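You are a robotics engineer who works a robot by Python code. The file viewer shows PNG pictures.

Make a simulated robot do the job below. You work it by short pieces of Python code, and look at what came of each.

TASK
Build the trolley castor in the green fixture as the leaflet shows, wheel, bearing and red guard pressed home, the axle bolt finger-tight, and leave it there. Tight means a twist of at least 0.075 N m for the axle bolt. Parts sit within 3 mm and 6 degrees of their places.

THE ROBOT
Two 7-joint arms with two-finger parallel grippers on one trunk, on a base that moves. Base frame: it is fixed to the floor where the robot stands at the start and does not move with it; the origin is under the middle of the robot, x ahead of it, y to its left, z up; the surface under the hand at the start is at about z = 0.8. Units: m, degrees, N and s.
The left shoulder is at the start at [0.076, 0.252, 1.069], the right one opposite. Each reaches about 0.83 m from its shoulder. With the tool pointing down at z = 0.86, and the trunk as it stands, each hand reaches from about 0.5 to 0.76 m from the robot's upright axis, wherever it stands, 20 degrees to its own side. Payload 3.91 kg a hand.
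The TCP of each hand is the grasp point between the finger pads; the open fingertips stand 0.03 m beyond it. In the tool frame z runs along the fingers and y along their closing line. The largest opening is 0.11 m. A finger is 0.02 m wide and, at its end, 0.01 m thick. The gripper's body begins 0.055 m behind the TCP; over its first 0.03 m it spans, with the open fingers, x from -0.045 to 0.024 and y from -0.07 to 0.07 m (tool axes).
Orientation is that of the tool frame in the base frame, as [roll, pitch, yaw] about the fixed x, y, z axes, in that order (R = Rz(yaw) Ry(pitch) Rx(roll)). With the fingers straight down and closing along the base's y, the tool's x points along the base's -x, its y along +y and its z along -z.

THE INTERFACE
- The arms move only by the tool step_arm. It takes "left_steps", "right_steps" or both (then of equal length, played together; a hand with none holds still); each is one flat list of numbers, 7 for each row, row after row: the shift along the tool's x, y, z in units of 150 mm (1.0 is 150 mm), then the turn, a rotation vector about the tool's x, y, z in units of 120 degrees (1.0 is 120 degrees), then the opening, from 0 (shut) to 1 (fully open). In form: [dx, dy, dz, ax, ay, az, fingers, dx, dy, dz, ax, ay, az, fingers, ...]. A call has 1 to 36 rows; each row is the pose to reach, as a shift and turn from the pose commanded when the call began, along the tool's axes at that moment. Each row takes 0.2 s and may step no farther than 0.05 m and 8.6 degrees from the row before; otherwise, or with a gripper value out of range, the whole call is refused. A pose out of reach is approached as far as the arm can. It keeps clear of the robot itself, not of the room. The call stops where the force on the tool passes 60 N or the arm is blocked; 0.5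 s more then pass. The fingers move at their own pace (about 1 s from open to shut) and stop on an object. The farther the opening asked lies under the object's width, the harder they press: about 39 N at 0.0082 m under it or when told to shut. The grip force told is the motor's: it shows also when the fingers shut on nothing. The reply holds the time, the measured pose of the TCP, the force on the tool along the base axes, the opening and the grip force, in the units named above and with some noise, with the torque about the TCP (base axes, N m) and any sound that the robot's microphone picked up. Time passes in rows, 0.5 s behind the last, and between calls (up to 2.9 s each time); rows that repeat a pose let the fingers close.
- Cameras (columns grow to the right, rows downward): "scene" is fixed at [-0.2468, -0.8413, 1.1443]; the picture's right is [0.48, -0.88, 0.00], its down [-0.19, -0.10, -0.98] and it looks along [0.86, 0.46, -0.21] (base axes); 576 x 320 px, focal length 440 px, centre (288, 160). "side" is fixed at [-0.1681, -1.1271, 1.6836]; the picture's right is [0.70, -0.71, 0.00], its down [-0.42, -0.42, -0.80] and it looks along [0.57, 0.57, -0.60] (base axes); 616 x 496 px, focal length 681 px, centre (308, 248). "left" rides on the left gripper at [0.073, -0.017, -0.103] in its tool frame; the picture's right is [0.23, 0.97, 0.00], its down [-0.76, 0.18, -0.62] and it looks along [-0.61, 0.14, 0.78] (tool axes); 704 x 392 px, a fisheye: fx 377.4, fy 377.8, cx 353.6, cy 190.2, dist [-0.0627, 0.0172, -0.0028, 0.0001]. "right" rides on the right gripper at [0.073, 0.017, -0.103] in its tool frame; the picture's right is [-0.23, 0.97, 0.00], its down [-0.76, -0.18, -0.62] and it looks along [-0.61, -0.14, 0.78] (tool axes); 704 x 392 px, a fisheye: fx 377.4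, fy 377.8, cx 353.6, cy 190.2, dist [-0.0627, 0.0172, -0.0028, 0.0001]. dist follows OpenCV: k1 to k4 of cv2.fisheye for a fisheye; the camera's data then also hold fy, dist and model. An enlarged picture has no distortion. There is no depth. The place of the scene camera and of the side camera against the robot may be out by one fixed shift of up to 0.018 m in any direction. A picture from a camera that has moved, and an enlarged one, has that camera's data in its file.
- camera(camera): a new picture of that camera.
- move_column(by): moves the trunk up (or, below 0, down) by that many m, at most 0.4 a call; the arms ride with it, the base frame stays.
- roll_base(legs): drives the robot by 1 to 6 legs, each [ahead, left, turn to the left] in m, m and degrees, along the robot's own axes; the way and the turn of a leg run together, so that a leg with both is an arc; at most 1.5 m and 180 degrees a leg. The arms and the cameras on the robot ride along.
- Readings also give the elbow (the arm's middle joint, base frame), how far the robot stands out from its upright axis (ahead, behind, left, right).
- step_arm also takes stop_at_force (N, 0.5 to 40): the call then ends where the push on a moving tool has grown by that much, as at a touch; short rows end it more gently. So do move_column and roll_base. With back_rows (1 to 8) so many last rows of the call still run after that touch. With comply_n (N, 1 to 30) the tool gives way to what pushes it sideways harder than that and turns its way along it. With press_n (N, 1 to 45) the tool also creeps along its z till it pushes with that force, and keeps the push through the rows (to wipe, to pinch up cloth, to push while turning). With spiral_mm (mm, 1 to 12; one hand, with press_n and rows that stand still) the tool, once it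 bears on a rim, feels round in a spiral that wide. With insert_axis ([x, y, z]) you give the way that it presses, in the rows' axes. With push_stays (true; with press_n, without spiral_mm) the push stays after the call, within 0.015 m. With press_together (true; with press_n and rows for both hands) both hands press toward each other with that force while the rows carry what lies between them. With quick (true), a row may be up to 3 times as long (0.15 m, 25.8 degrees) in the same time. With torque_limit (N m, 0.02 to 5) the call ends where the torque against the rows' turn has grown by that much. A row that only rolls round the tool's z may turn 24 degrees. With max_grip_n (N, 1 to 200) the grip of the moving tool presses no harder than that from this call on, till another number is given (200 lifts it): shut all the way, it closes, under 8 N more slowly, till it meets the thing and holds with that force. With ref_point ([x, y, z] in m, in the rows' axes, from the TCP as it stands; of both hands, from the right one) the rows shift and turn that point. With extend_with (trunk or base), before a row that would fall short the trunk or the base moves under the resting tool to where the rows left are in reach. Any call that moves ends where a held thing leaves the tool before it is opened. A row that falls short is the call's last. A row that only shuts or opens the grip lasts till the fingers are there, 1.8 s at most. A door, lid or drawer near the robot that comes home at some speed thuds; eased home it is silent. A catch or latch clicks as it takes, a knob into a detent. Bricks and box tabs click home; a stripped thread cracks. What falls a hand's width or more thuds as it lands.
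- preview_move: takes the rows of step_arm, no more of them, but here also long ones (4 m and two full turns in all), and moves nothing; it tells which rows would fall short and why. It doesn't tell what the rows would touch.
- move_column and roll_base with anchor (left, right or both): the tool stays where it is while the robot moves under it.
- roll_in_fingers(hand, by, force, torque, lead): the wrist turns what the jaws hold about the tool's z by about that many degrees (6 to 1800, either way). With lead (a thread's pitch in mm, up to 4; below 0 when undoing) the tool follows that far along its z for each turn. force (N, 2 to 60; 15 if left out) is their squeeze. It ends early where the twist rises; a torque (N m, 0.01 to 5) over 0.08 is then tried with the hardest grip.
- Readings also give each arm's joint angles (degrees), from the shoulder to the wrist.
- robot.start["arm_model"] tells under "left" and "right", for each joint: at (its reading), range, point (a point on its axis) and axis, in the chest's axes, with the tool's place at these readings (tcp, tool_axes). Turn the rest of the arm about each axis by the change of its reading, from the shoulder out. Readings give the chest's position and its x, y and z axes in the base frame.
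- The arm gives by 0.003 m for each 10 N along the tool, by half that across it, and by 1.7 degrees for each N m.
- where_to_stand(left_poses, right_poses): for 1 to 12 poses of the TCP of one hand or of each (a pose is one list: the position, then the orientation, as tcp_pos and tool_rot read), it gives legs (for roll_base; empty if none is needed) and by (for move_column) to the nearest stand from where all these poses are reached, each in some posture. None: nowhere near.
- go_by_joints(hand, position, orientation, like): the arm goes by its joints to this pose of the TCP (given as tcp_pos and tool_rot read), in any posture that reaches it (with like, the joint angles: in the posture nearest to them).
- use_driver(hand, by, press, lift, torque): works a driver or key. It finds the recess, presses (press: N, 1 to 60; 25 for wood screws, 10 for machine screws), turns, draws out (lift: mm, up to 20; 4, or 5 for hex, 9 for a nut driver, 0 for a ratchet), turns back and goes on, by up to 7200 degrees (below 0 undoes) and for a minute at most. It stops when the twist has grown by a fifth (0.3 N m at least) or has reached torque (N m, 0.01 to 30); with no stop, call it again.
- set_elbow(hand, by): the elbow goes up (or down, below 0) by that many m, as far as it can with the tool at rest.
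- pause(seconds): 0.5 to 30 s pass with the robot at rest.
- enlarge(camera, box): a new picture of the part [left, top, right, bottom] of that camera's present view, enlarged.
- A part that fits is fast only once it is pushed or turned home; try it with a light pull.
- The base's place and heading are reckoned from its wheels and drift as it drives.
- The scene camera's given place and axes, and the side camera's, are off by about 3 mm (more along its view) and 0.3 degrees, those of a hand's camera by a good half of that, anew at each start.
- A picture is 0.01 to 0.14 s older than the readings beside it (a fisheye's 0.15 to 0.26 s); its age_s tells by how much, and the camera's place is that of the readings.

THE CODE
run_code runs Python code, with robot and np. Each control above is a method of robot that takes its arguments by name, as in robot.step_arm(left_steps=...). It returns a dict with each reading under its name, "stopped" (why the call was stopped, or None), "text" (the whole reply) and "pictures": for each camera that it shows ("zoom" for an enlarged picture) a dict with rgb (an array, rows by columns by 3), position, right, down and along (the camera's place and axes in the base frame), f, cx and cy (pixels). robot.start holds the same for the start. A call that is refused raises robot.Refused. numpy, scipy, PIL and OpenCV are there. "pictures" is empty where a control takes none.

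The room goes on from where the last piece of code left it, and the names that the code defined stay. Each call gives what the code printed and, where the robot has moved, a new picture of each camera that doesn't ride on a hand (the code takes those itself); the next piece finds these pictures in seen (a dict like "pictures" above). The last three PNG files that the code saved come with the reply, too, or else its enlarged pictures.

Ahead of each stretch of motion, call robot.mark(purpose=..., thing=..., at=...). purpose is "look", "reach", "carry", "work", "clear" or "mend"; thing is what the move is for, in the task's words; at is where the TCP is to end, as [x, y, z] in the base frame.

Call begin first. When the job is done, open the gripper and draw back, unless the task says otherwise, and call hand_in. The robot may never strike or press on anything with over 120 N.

Request:
begin()

```text
The code runs in /workdir/runs/start0.
t: 0.0
left_tcp_pos: [0.4245, -0.0828, 1.0505]
left_tool_rot: [180.0, 0.0, -179.8]
left_wrist_force: [0.4, 0.1, -0.5]
left_moment: [0.01, 0.0, 0.03]
left_opening: 0.1099
left_finger_force: 0.1
left_joint angles: [126.5, -5.0, -64.7, 85.2, 92.9, -115.2, 92.0]
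left_elbow: [0.4051, 0.1941, 1.1047]
right_tcp_pos: [0.327, -0.4177, 1.1165]
right_tool_rot: [180.0, 0.0, -179.9]
right_wrist_force: [0.0, 0.2, -0.5]
right_moment: [0.02, -0.01, -0.01]
right_opening: 0.1101
right_finger_force: 0.1
right_joint angles: [46.8, 113.1, 15.8, 117.8, 125.7, -105.0, 32.7]
right_elbow: [0.0674, -0.555, 1.2081]
trunk travel left (down, up): [-0.332, 0.182]
robot x, y, heading: [0.0023, 0.0007, 0.2]
stands out: [0.483, 0.31, 0.312, 0.634]
chest position: [0.0584, -0.0001, 1.0799]
chest axes: [[0.8495, 0.0, -0.5276], [0.0, 1.0, 0.0], [0.5276, 0.0, 0.8495]]
at 0 s; pictures: scene, side
```

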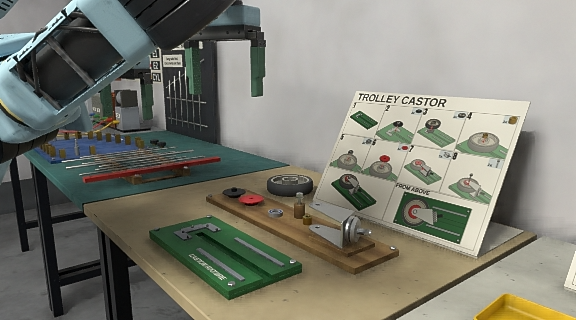

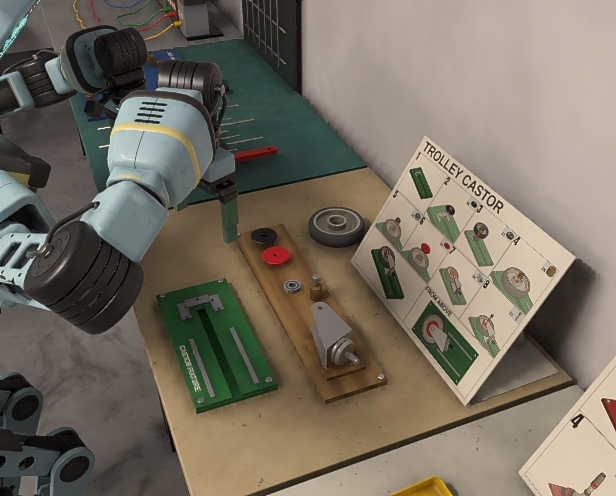

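```python
from PIL import Image
import numpy as np, cv2
def save(p,name,scale=1):
    im=Image.fromarray(p['rgb'])
    if scale!=1: im=im.resize((int(im.width*scale),int(im.height*scale)),Image.LANCZOS)
    im.save(name)
r=robot.enlarge(camera='scene',box=[310,85,535,260])
z=r['pictures']['zoom']; print(z['rgb'].shape, {k:v for k,v in z.items() if k!='rgb'})
save(z,'a.png')
r=robot.enlarge(camera='side',box=[345,130,580,410])
z=r['pictures']['zoom']; print(z['rgb'].shape)
save(z,'b.png')
print(robot.start.keys())
print(robot.start['arm_model'])
```

```text
(320, 576, 3) {'position': array([-0.2468, -0.8413,  1.1443]), 'right': array([ 0.4751, -0.8799,  0.    ]), 'down': array([-0.1868, -0.1008, -0.9772]), 'along': array([ 0.8599,  0.4643, -0.2123]), 'f': 803.8, 'cx': 49.4, 'cy': 137.1, 'age_s': 0.042}
(496, 616, 3)
dict_keys(['stopped', 'text', 't', 'left_tcp_pos', 'left_tool_rot', 'left_wrist_force', 'left_moment', 'left_opening', 'left_finger_force', 'left_joint angles', 'left_elbow', 'right_tcp_pos', 'right_tool_rot', 'right_wrist_force', 'right_moment', 'right_opening', 'right_finger_force', 'right_joint angles', 'right_elbow', 'trunk travel left (down, up)', 'robot x, y, heading', 'stands out', 'chest position', 'chest axes', 'pictures', 'arm_model'])
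{'left': {'at': [126.54, -4.95, -64.72, 85.17, 92.88, -115.17, 91.96], 'range': [[-66.0, 170.0], [-23.0, 147.0], [-147.0, 147.0], [2.0, 144.0], [-164.0, 164.0], [-115.0, 115.0], [-172.0, 172.0]], 'point': [[0.02, 0.182, 0.0], [0.02, 0.252, 0.0], [0.0999, 0.2434, 0.0592], [0.2769, 0.1962, 0.2063], [0.2772, 0.107, 0.2572], [0.2253, -0.0821, 0.3294], [0.2544, -0.082, 0.2827]], 'axis': [[0.0, -1.0, 0.0], [-0.5953, 0.0, 0.8035], [-0.8005, 0.0863, -0.5931], [0.5087, -0.4254, -0.7485], [0.2484, 0.9049, -0.3456], [-0.8489, 0.0315, -0.5277], [-0.5279, -0.0007, 0.8493]], 'slides': [False, False, False, False, False, False, False], 'tcp': [0.3256, -0.0819, 0.1681], 'tool_axes': [[-0.8493, -0.0027, -0.5279], [-0.0026, 1.0, -0.0008], [0.5279, 0.0007, -0.8493]]}, 'right': {'at': [46.83, 113.06, 15.85, 117.77, 125.66, -104.97, 32.71], 'range': [[-66.0, 170.0], [-23.0, 147.0], [-147.0, 147.0], [2.0, 144.0], [-164.0, 164.0], [-115.0, 115.0], [-172.0, 172.0]], 'point': [[0.02, -0.182, 0.0], [0.02, -0.252, 0.0], [-0.0085, -0.3439, 0.0268], [-0.0608, -0.555, 0.1154], [-0.0074, -0.5265, 0.1984], [0.1082, -0.4171, 0.3338], [0.1373, -0.4172, 0.2871]], 'axis': [[0.0, -1.0, 0.0], [-0.6842, 0.0, -0.7293], [-0.2856, -0.9201, 0.2679], [-0.8324, 0.3768, 0.4064], [0.5533, 0.5234, 0.648], [0.4597, -0.8406, 0.2864], [0.5282, -0.0005, -0.8491]], 'slides': [False, False, False, False, False, False, False], 'tcp': [0.2086, -0.4172, 0.1724], 'tool_axes': [[-0.8491, -0.0015, -0.5282], [-0.001, 1.0, -0.0013], [0.5282, -0.0005, -0.8491]]}}
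at 0 s; pictures: a.png, b.png
```

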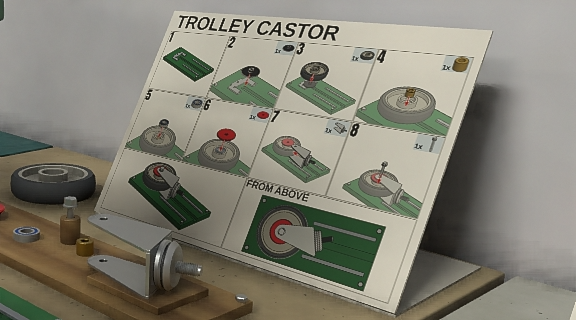

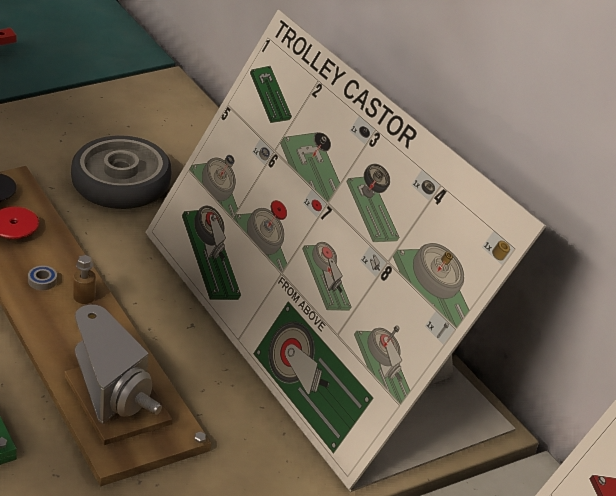

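```python
def zoom(cam,box,name=None,scale=1):
    r=robot.enlarge(camera=cam,box=[int(b) for b in box])
    z=r['pictures']['zoom']
    if name: save(z,name,scale)
    return z
zoom('scene',[345,97,441,151],'a.png',2)
zoom('scene',[425,103,533,163],'b.png',2)
zoom('scene',[325,130,421,184],'c.png',2)
```

```text
at 0 s; pictures: a.png, b.png, c.png
```

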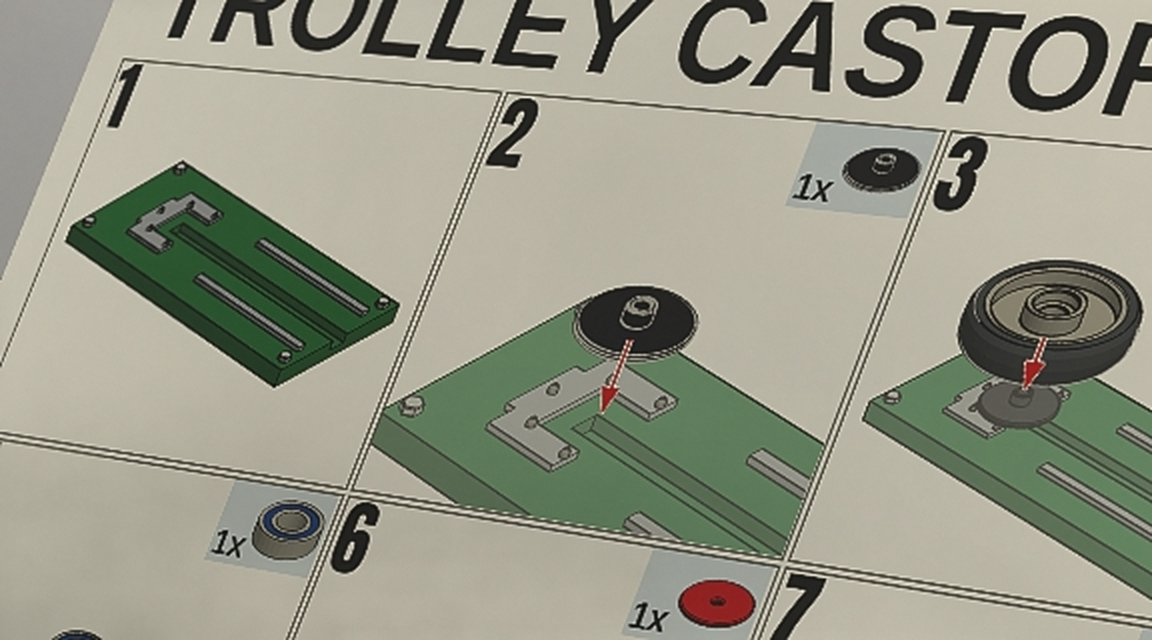

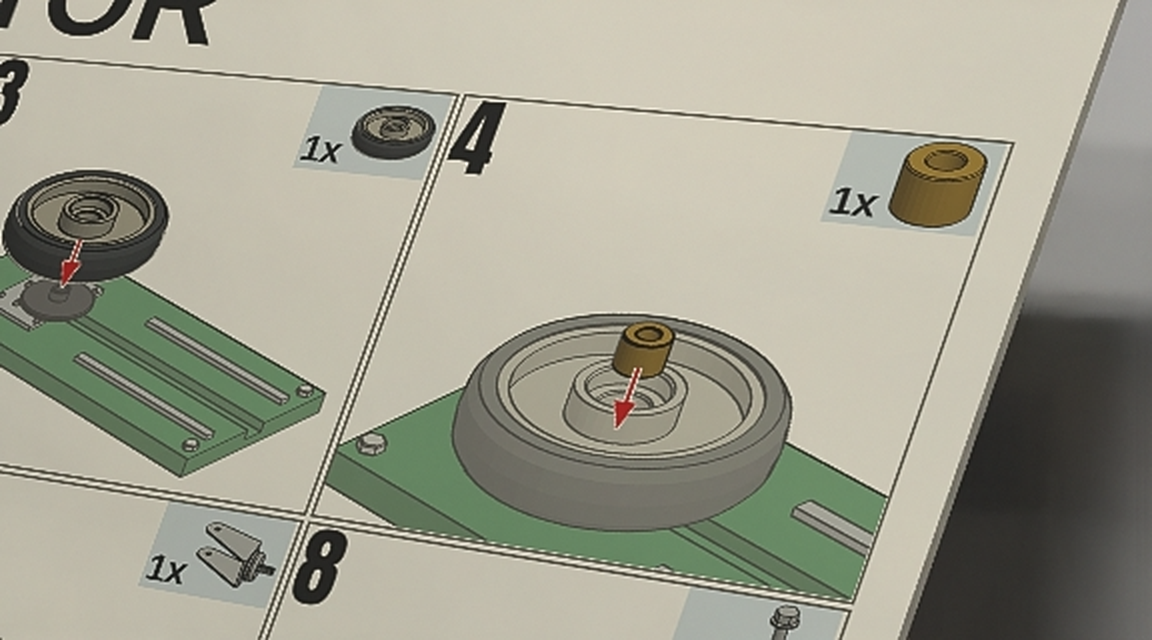

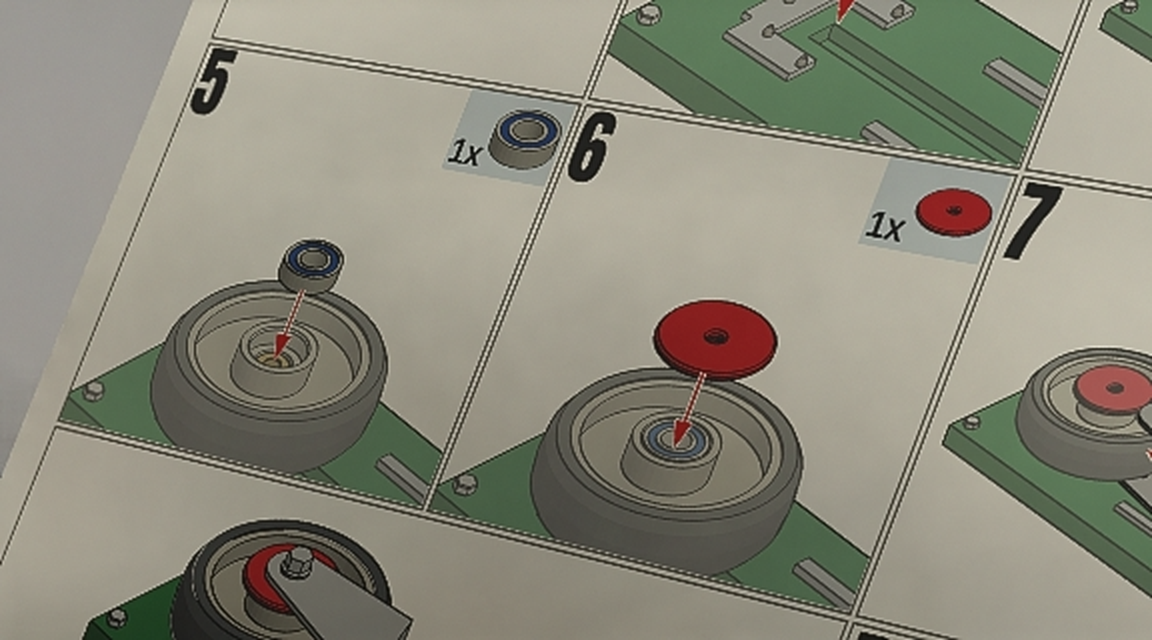

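```python
zoom('scene',[400,141,514,205],'a.png',2)
zoom('scene',[385,182,499,246],'b.png',2)
zoom('scene',[310,165,406,219],'c.png',2)
```

```text
at 0 s; pictures: a.png, b.png, c.png
```

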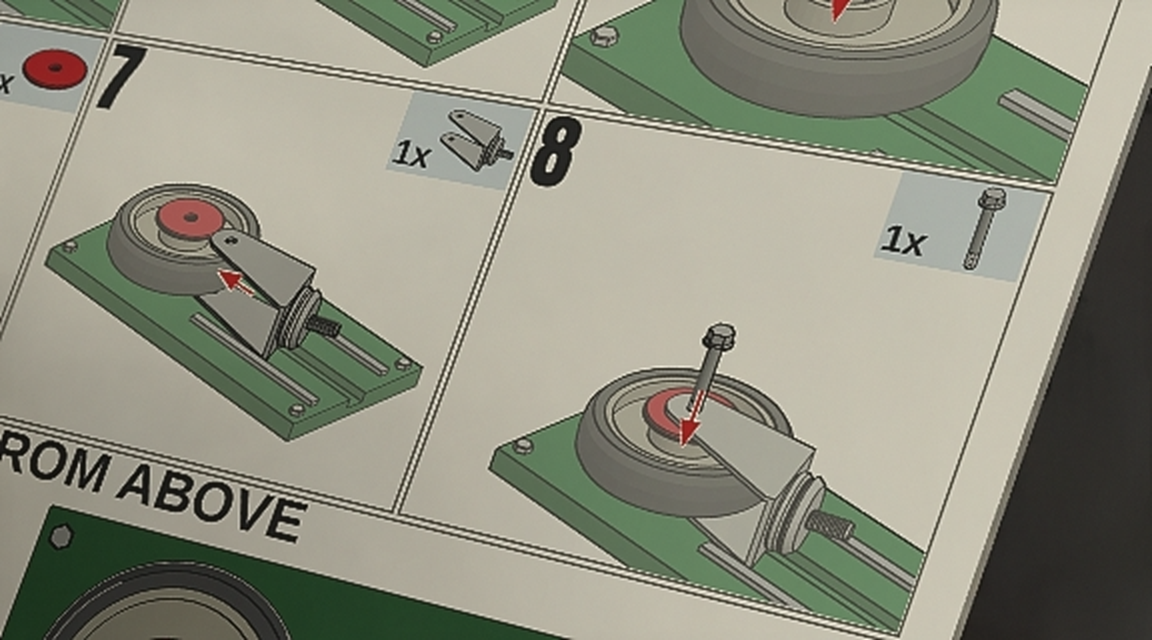

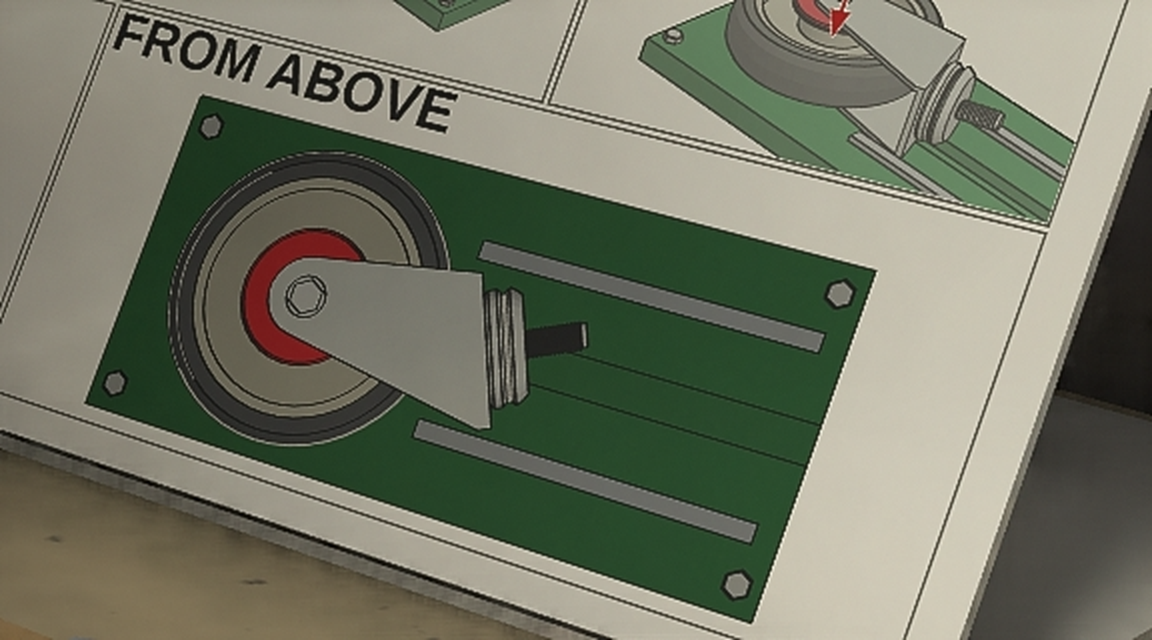

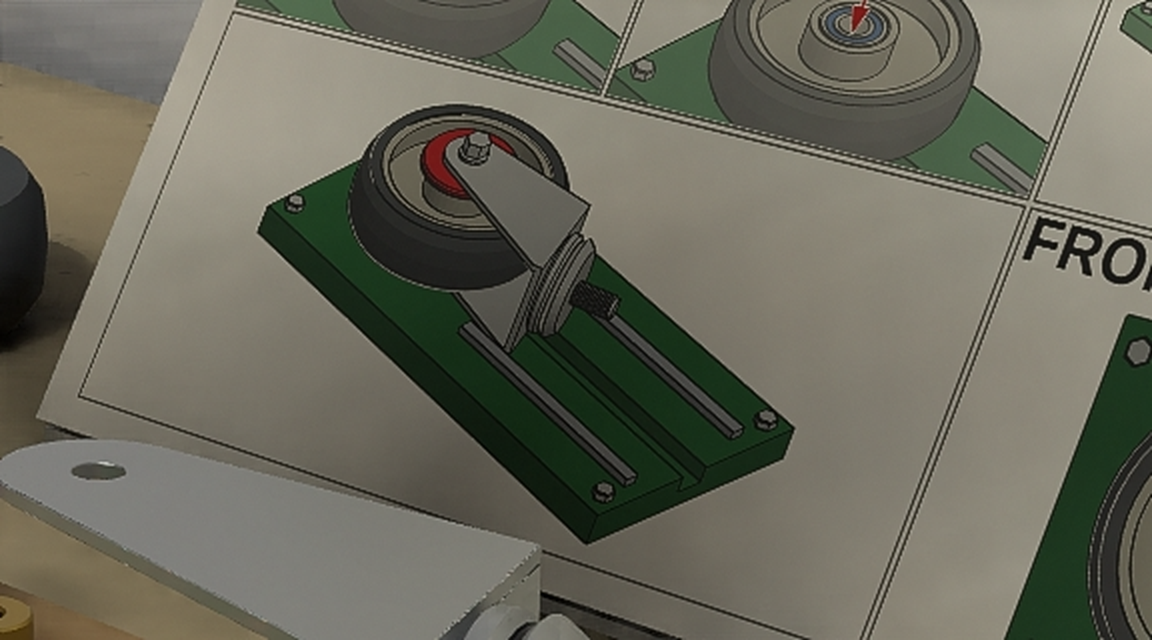

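```python
zoom('side',[145,275,295,420],'a.png',2)
zoom('side',[240,200,370,305],'b.png',2)
zoom('side',[275,270,405,400],'c.png',2)
```

```text
at 0 s; pictures: a.png, b.png, c.png
```

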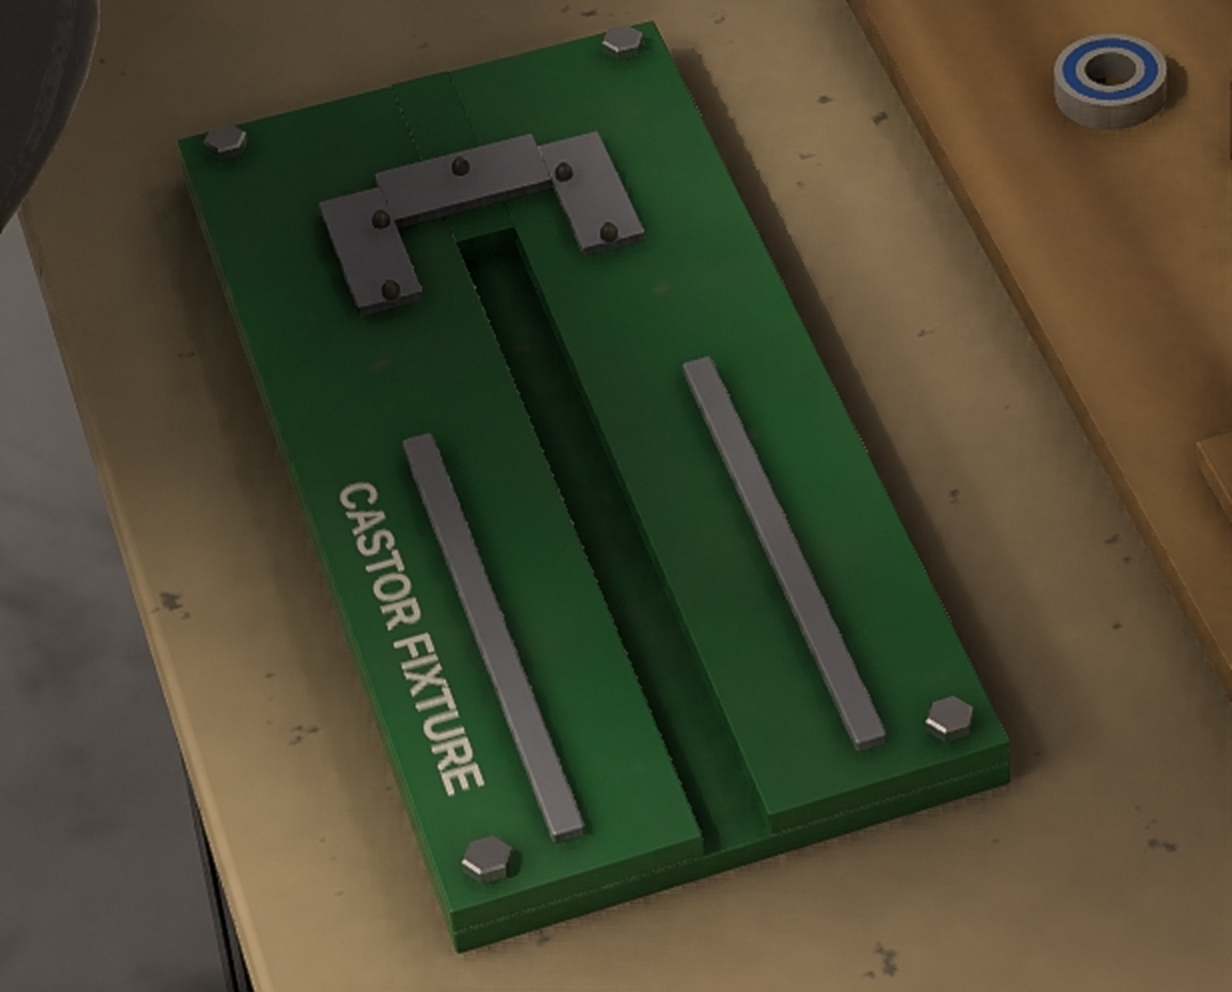

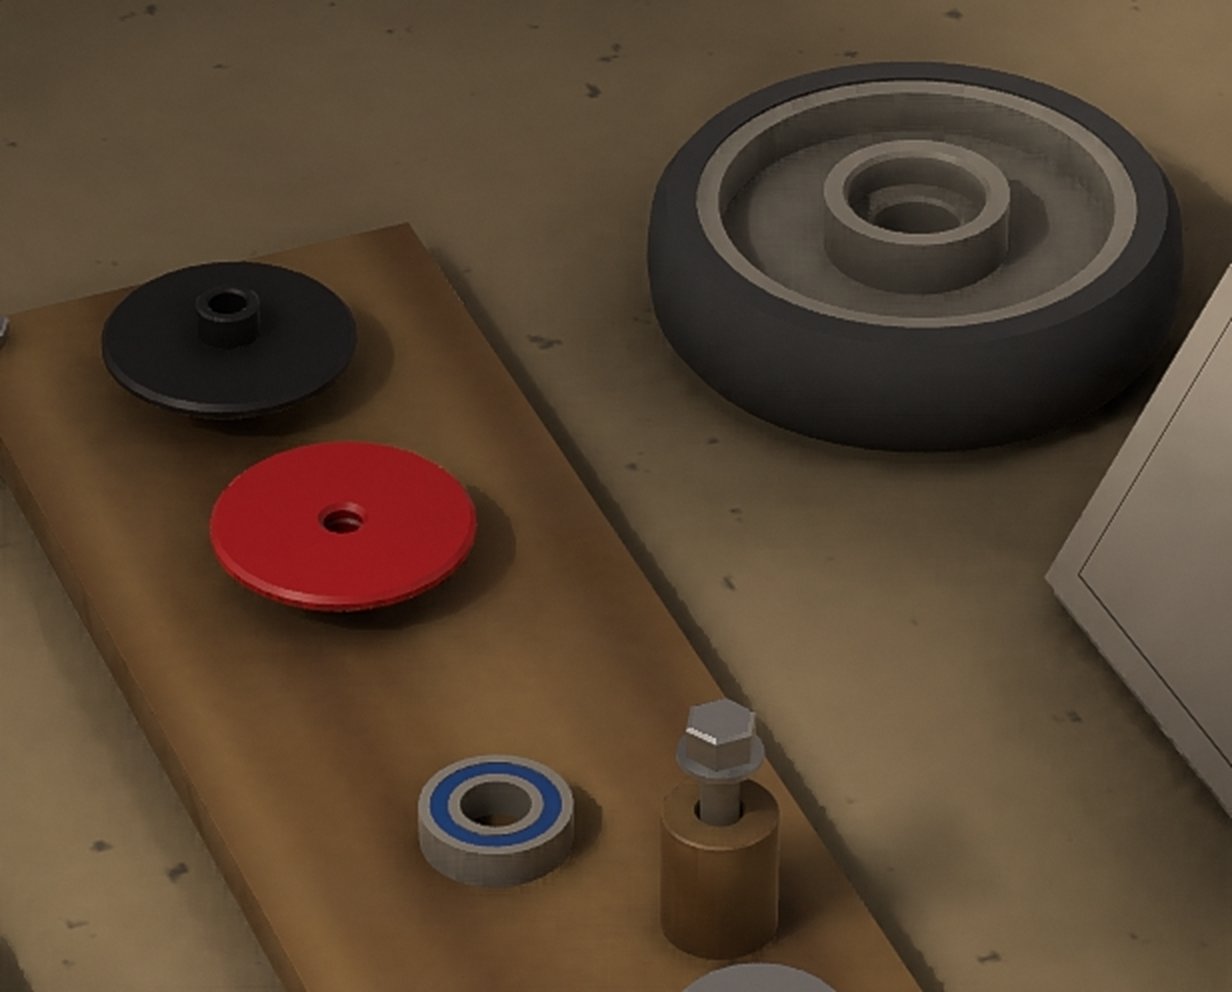

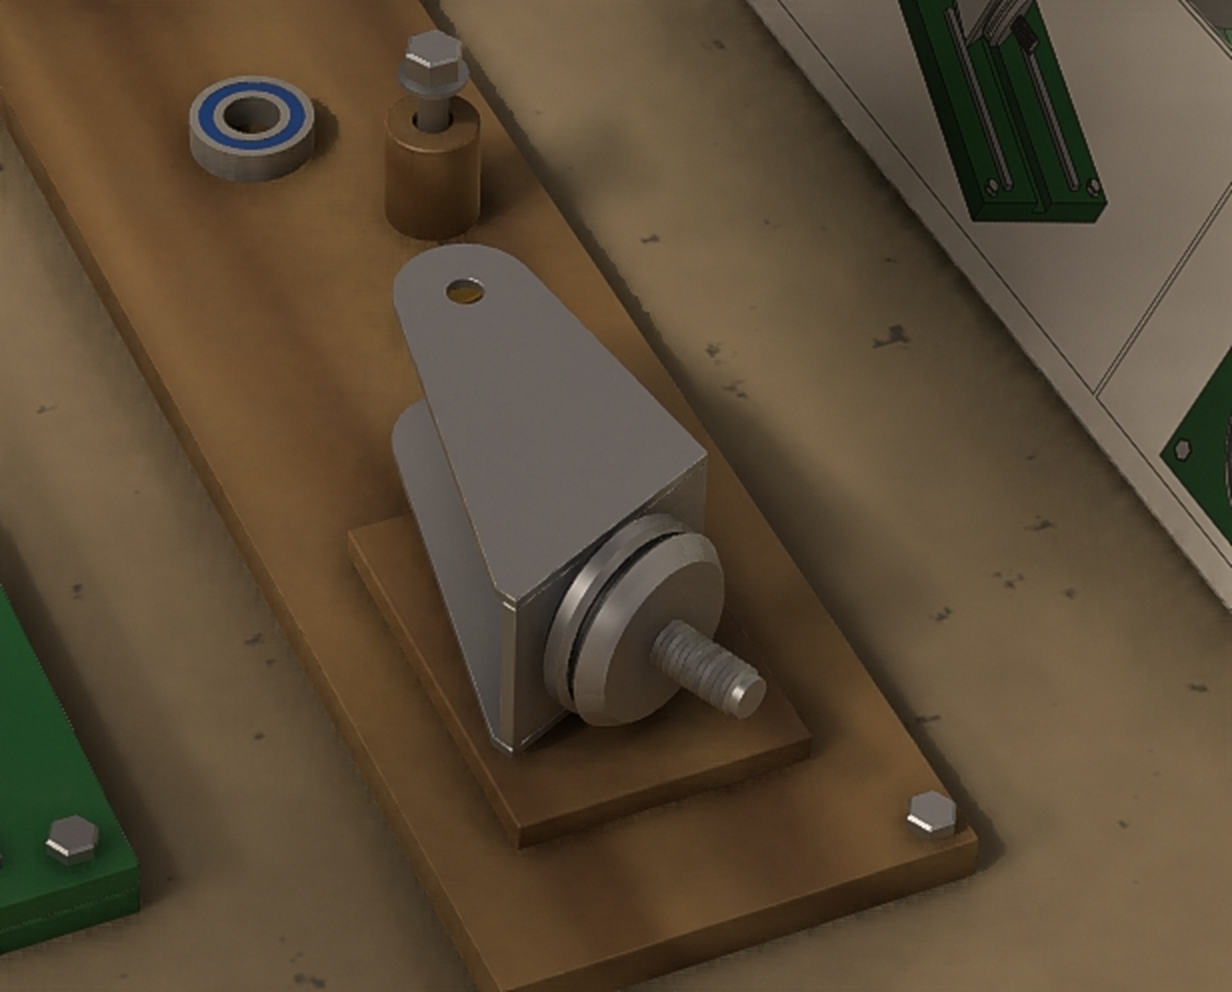

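```python
zoom('scene',[215,168,323,228],'a.png',2)
L0=robot.camera(camera='left')['pictures']['left']; R0=robot.camera(camera='right')['pictures']['right']
save(L0,'b.png',1.6); save(R0,'c.png',1.6)
print({k:v for k,v in L0.items() if k!='rgb'})
print({k:v for k,v in R0.items() if k!='rgb'})
```

```text
{'position': array([ 0.3514, -0.0993,  1.154 ]), 'right': array([-0.2314,  0.9728,  0.0016]), 'down': array([0.7618, 0.1802, 0.6222]), 'along': array([ 0.6051,  0.1452, -0.7828]), 'f': 377.4, 'cx': 353.6, 'cy': 190.2, 'fy': 377.8, 'dist': array([-0.0627,  0.0172, -0.0028,  0.0001]), 'model': 'fisheye', 'age_s': 0.174}
{'position': array([ 0.2552, -0.4001,  1.2203]), 'right': array([ 2.257e-01,  9.742e-01, -9.000e-04]), 'down': array([ 0.7618, -0.1759,  0.6236]), 'along': array([ 0.6073, -0.1414, -0.7818]), 'f': 377.4, 'cx': 353.6, 'cy': 190.2, 'fy': 377.8, 'dist': array([-0.0627,  0.0172, -0.0028,  0.0001]), 'model': 'fisheye', 'age_s': 0.218}
at 0 s; pictures: a.png, b.png, c.png
```

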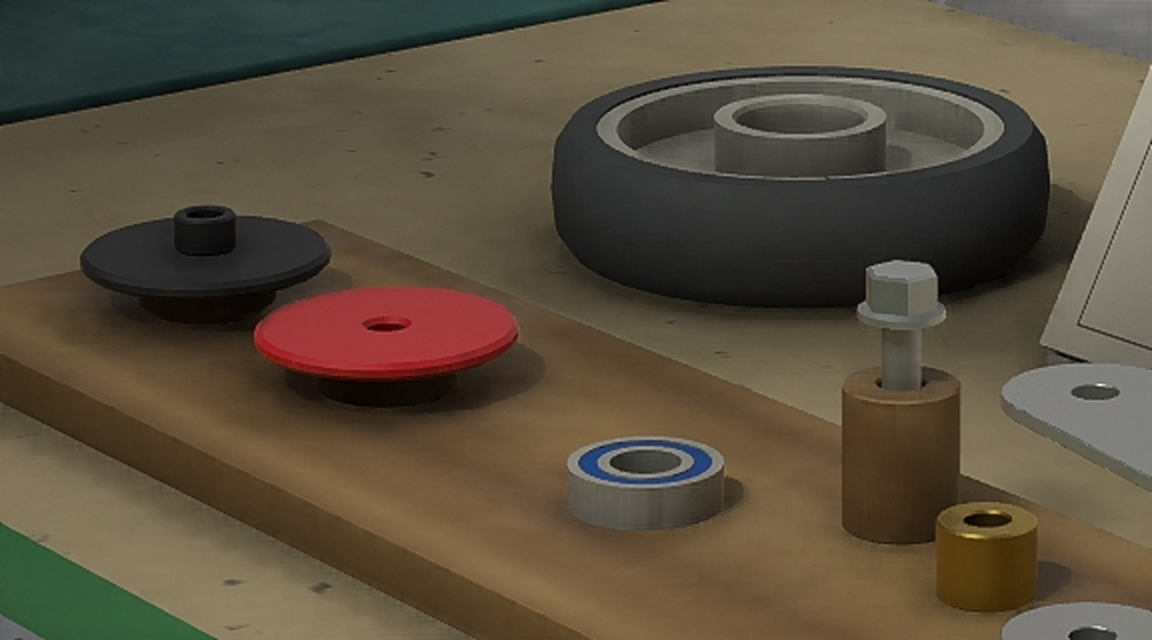

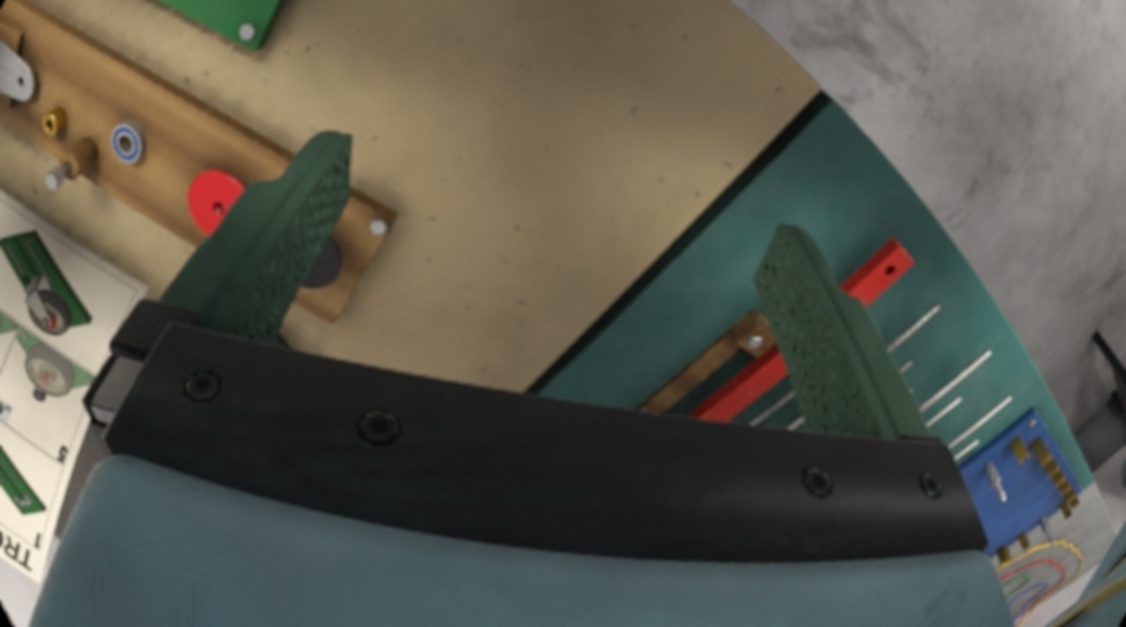

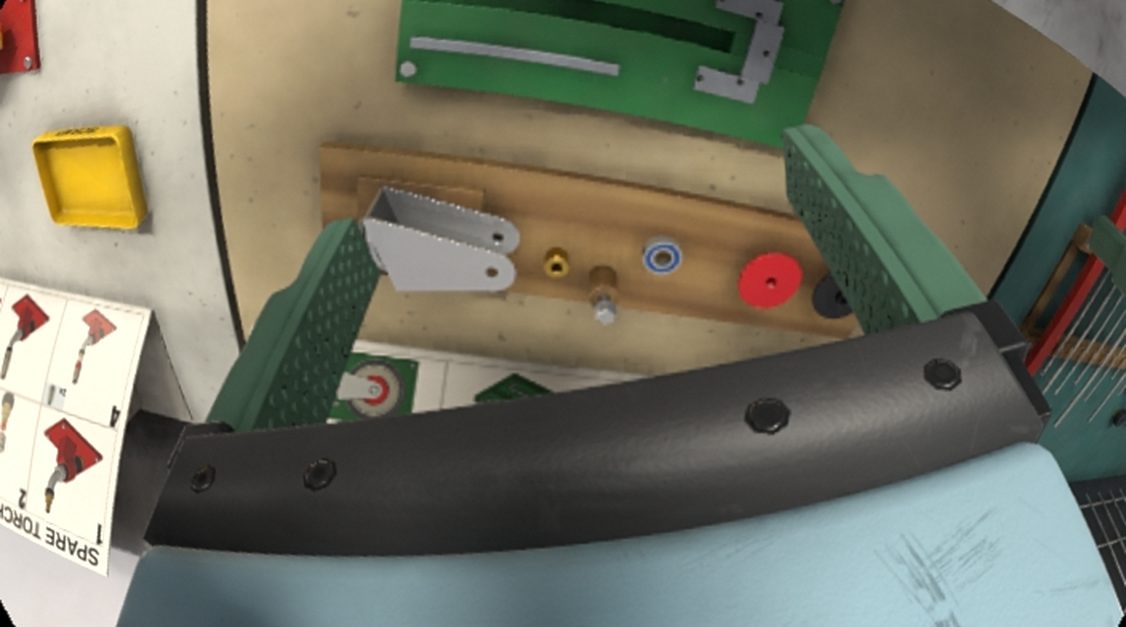

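```python
from scipy.spatial.transform import Rotation as Rot
from scipy.optimize import least_squares
np.set_printoptions(precision=4,suppress=True,linewidth=160)
P={}
def camR(p): 
    M=np.array([p['right'],p['down'],p['along']],float).T
    U,S,Vt=np.linalg.svd(M); return U@Vt
def ray(p,u,v):
    fx=p['f']; fy=p.get('fy',fx)
    x=(u-p['cx'])/fx; y=(v-p['cy'])/fy
    if p.get('model')=='fisheye':
        td=np.hypot(x,y); k=p['dist']; t=td
        for i in range(20):
            t=td/(1+k[0]*t**2+k[1]*t**4+k[2]*t**6+k[3]*t**8)
        d=np.array([np.sin(t)*x/max(td,1e-12),np.sin(t)*y/max(td,1e-12),np.cos(t)])
    else:
        d=np.array([x,y,1.]); d/=np.linalg.norm(d)
    return np.array(p['position'],float),camR(p)@d
def proj(p,X):
    X=np.atleast_2d(X); c=(X-p['position'])@camR(p)
    fx=p['f']; fy=p.get('fy',fx)
    if p.get('model')=='fisheye':
        r=np.hypot(c[:,0],c[:,1]); t=np.arctan2(r,c[:,2]); k=p['dist']
        td=t*(1+k[0]*t**2+k[1]*t**4+k[2]*t**6+k[3]*t**8)
        x=td*c[:,0]/np.maximum(r,1e-12); y=td*c[:,1]/np.maximum(r,1e-12)
    else: x=c[:,0]/c[:,2]; y=c[:,1]/c[:,2]
    return np.stack([p['cx']+fx*x,p['cy']+fy*y],1)
def onz(p,u,v,z):
    o,d=ray(p,u,v); return o+d*(z-o[2])/d[2]
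def tri(obs):
    A=np.zeros((3,3)); b=np.zeros(3); rs=[ray(*o) for o in obs]
    for o,d in rs:
        M=np.eye(3)-np.outer(d,d); A+=M; b+=M@o
    X=np.linalg.solve(A,b)
    return X,[np.linalg.norm(np.cross(X-o,d)) for o,d in rs]
def info(p): return {k:v for k,v in p.items() if k!='rgb'}
P['r_fix']=zoom('right',[400,0,540,90],'a.png',1.6)
P['r_small']=zoom('right',[325,135,465,215],'b.png',1.6)
P['r_fork']=zoom('right',[190,85,350,195],'c.png',1.6)
print(info(P['r_fix']),P['r_fix']['rgb'].shape)
```

```text
{'position': array([ 0.2552, -0.4001,  1.2203]), 'right': array([ 0.2257,  0.9742, -0.0009]), 'down': array([ 0.7618, -0.1759,  0.6236]), 'along': array([ 0.6073, -0.1414, -0.7818]), 'f': 1423.5, 'cx': -181.4, 'cy': 998.3, 'age_s': 0.218} (704, 704, 3)
at 0 s; pictures: a.png, b.png, c.png
```

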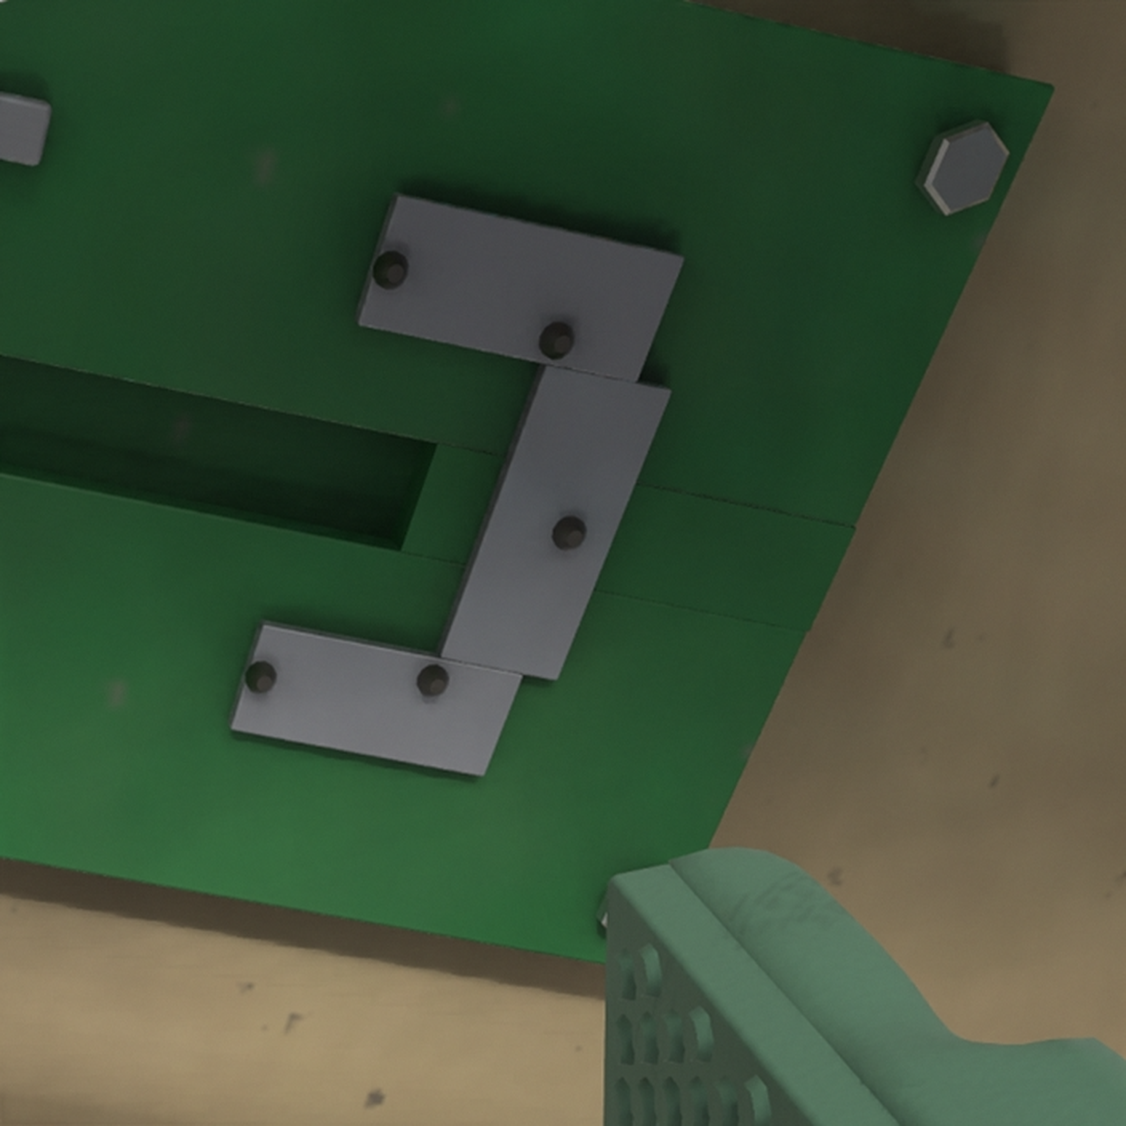

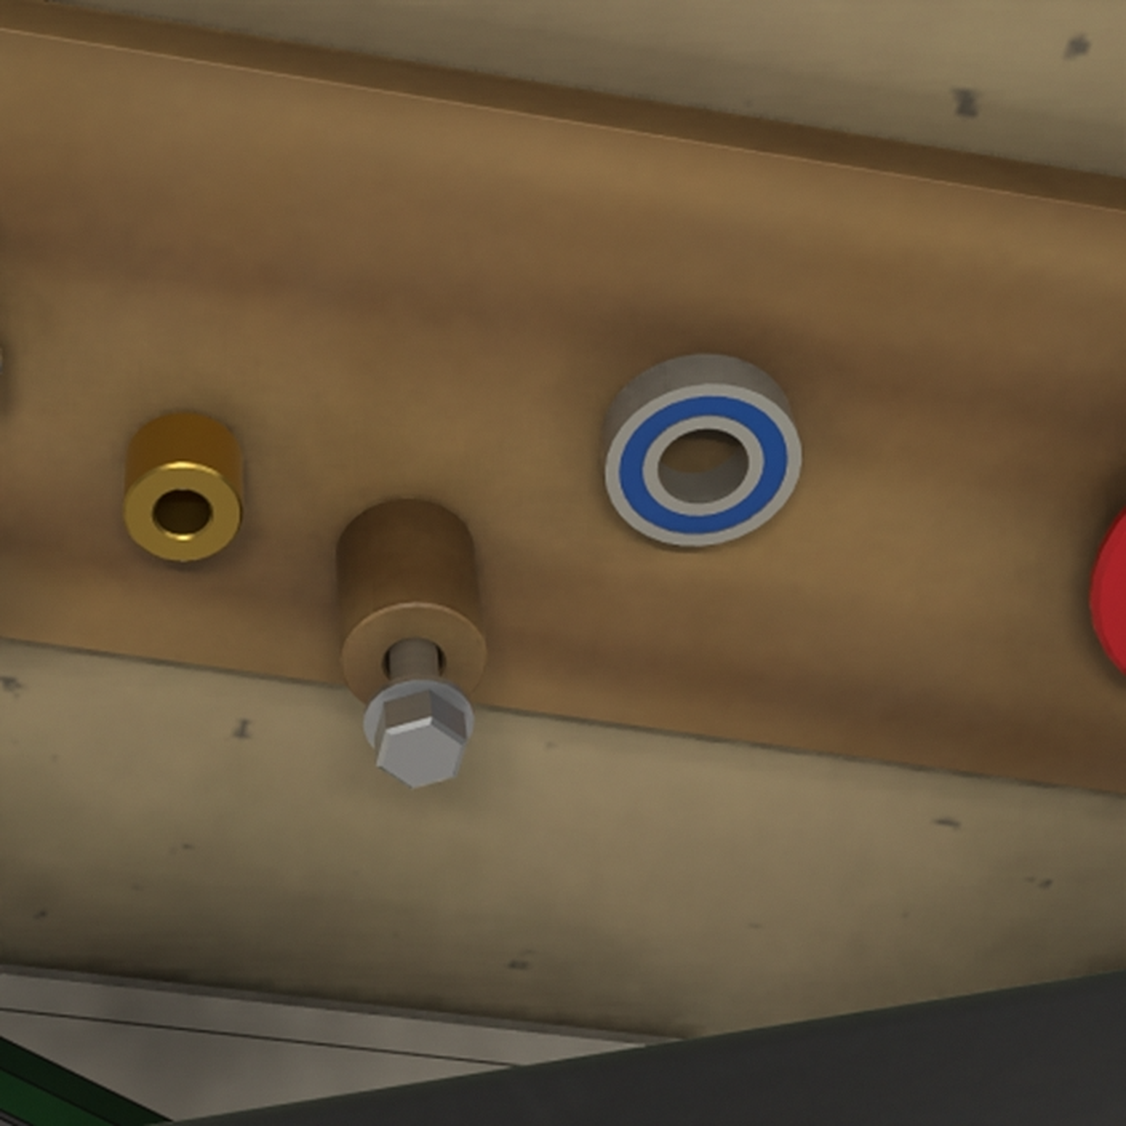

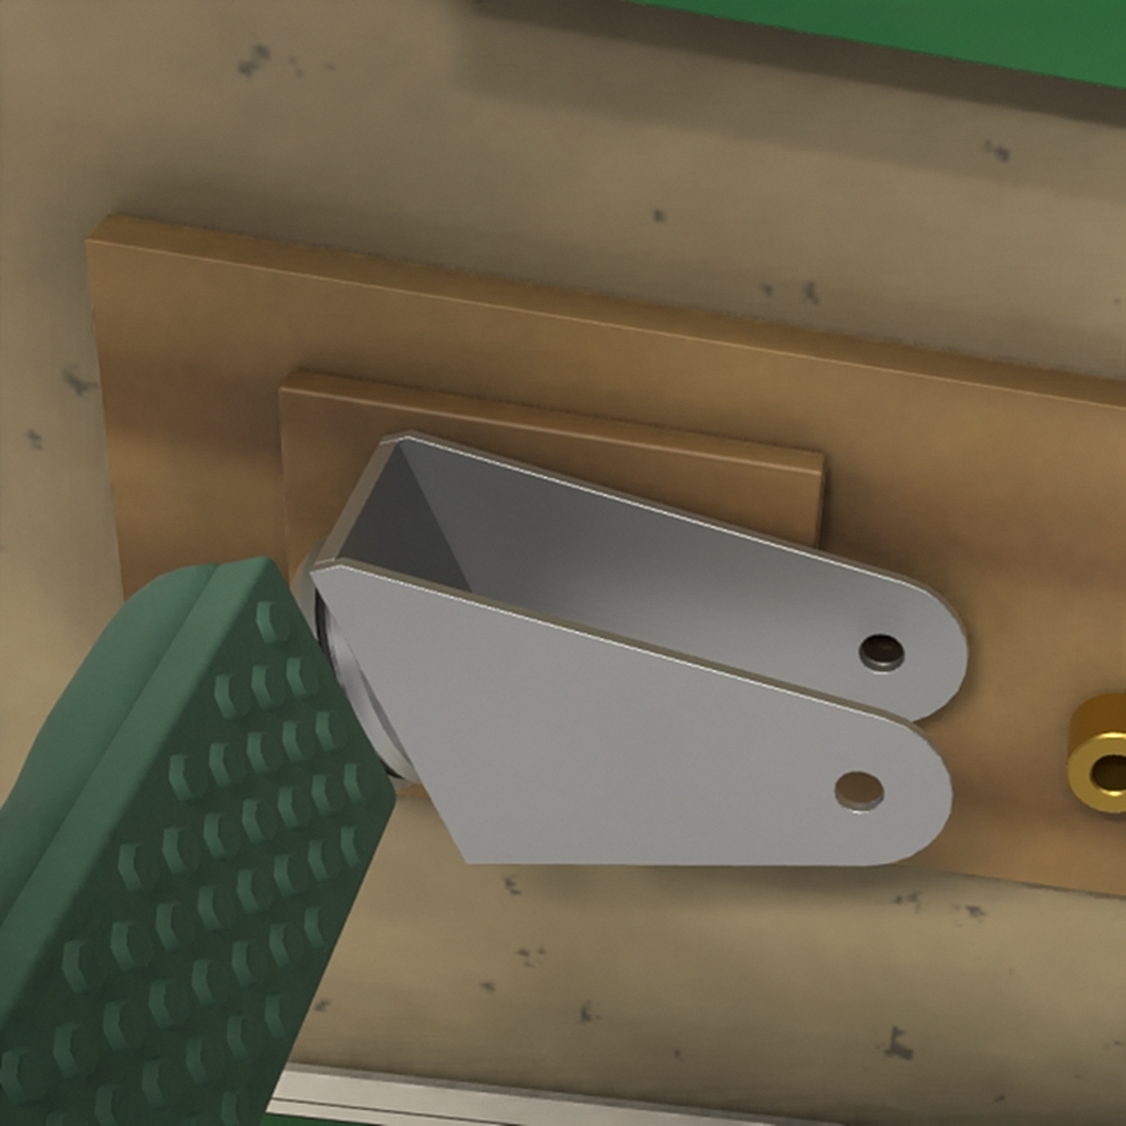

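```python
P['s_fix']=zoom('side',[145,275,295,420])
P['s_parts']=zoom('side',[240,200,370,305])
P['s_fork']=zoom('side',[275,270,405,400])
P['c_parts']=zoom('scene',[215,168,323,228])
P['c_fix']=zoom('scene',[145,205,241,259],'a.png',2)
P['c_fix2']=zoom('scene',[190,230,316,302],'b.png',2)
P['c_fork']=zoom('scene',[295,205,409,275],'c.png',2)
```

```text
at 0 s; pictures: a.png, b.png, c.png
```

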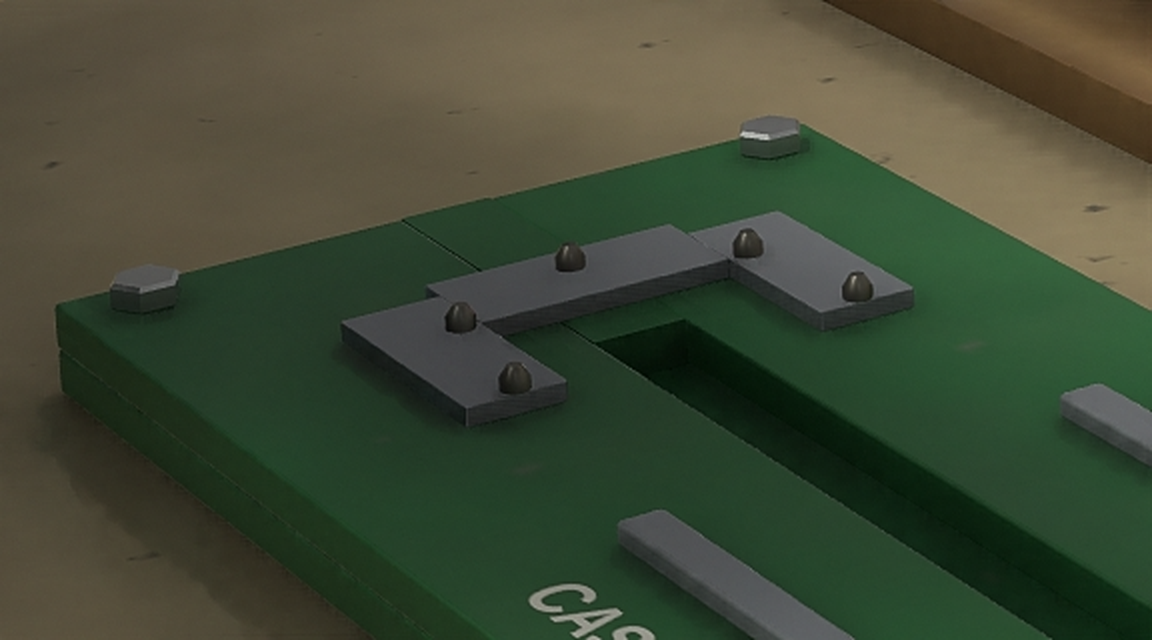

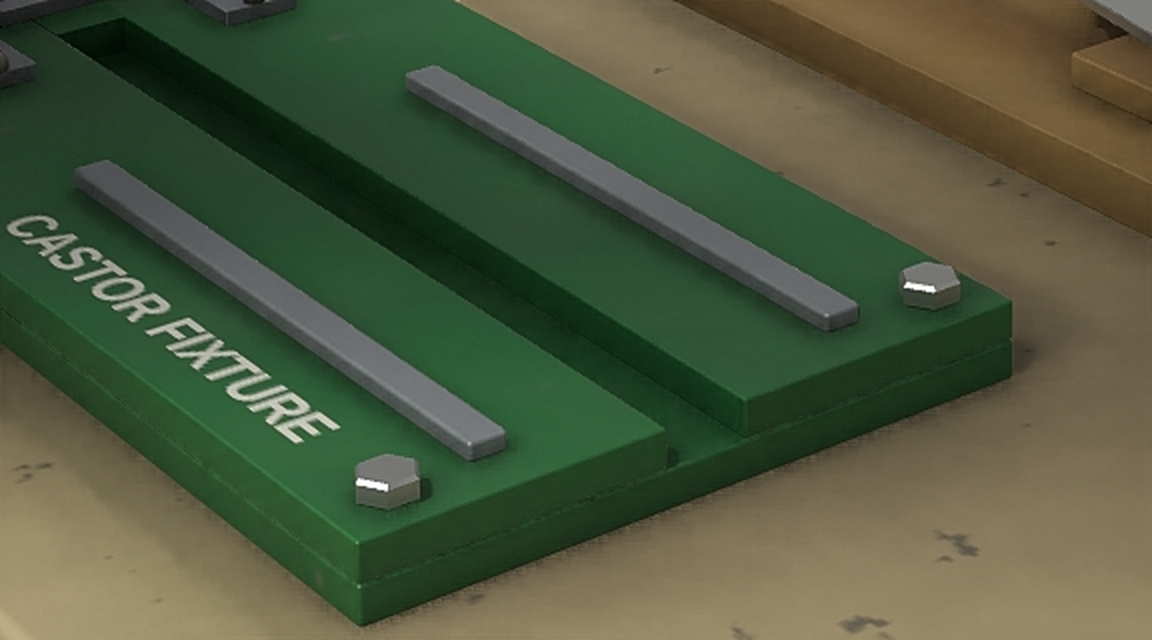

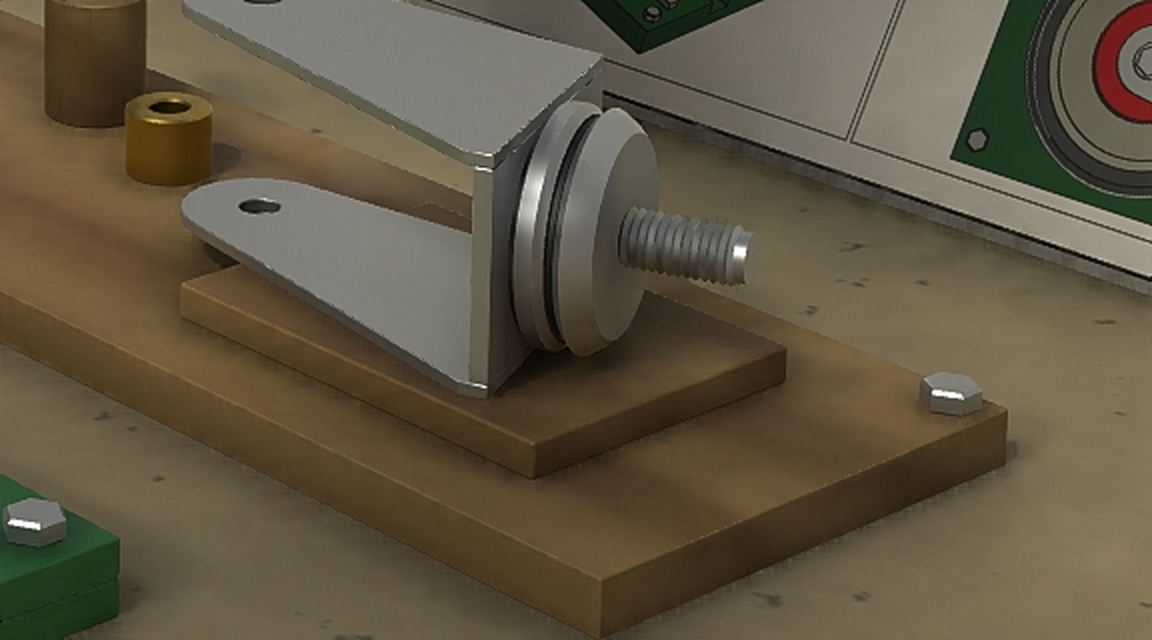

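```python
P['r_guards']=zoom('right',[445,135,555,215],'a.png',1.6)
P['r_fix2']=zoom('right',[235,0,400,80],'b.png',1.6)
P['l_parts']=zoom('left',[0,40,170,160],'c.png',1.6)
```

```text
at 0 s; pictures: a.png, b.png, c.png
```

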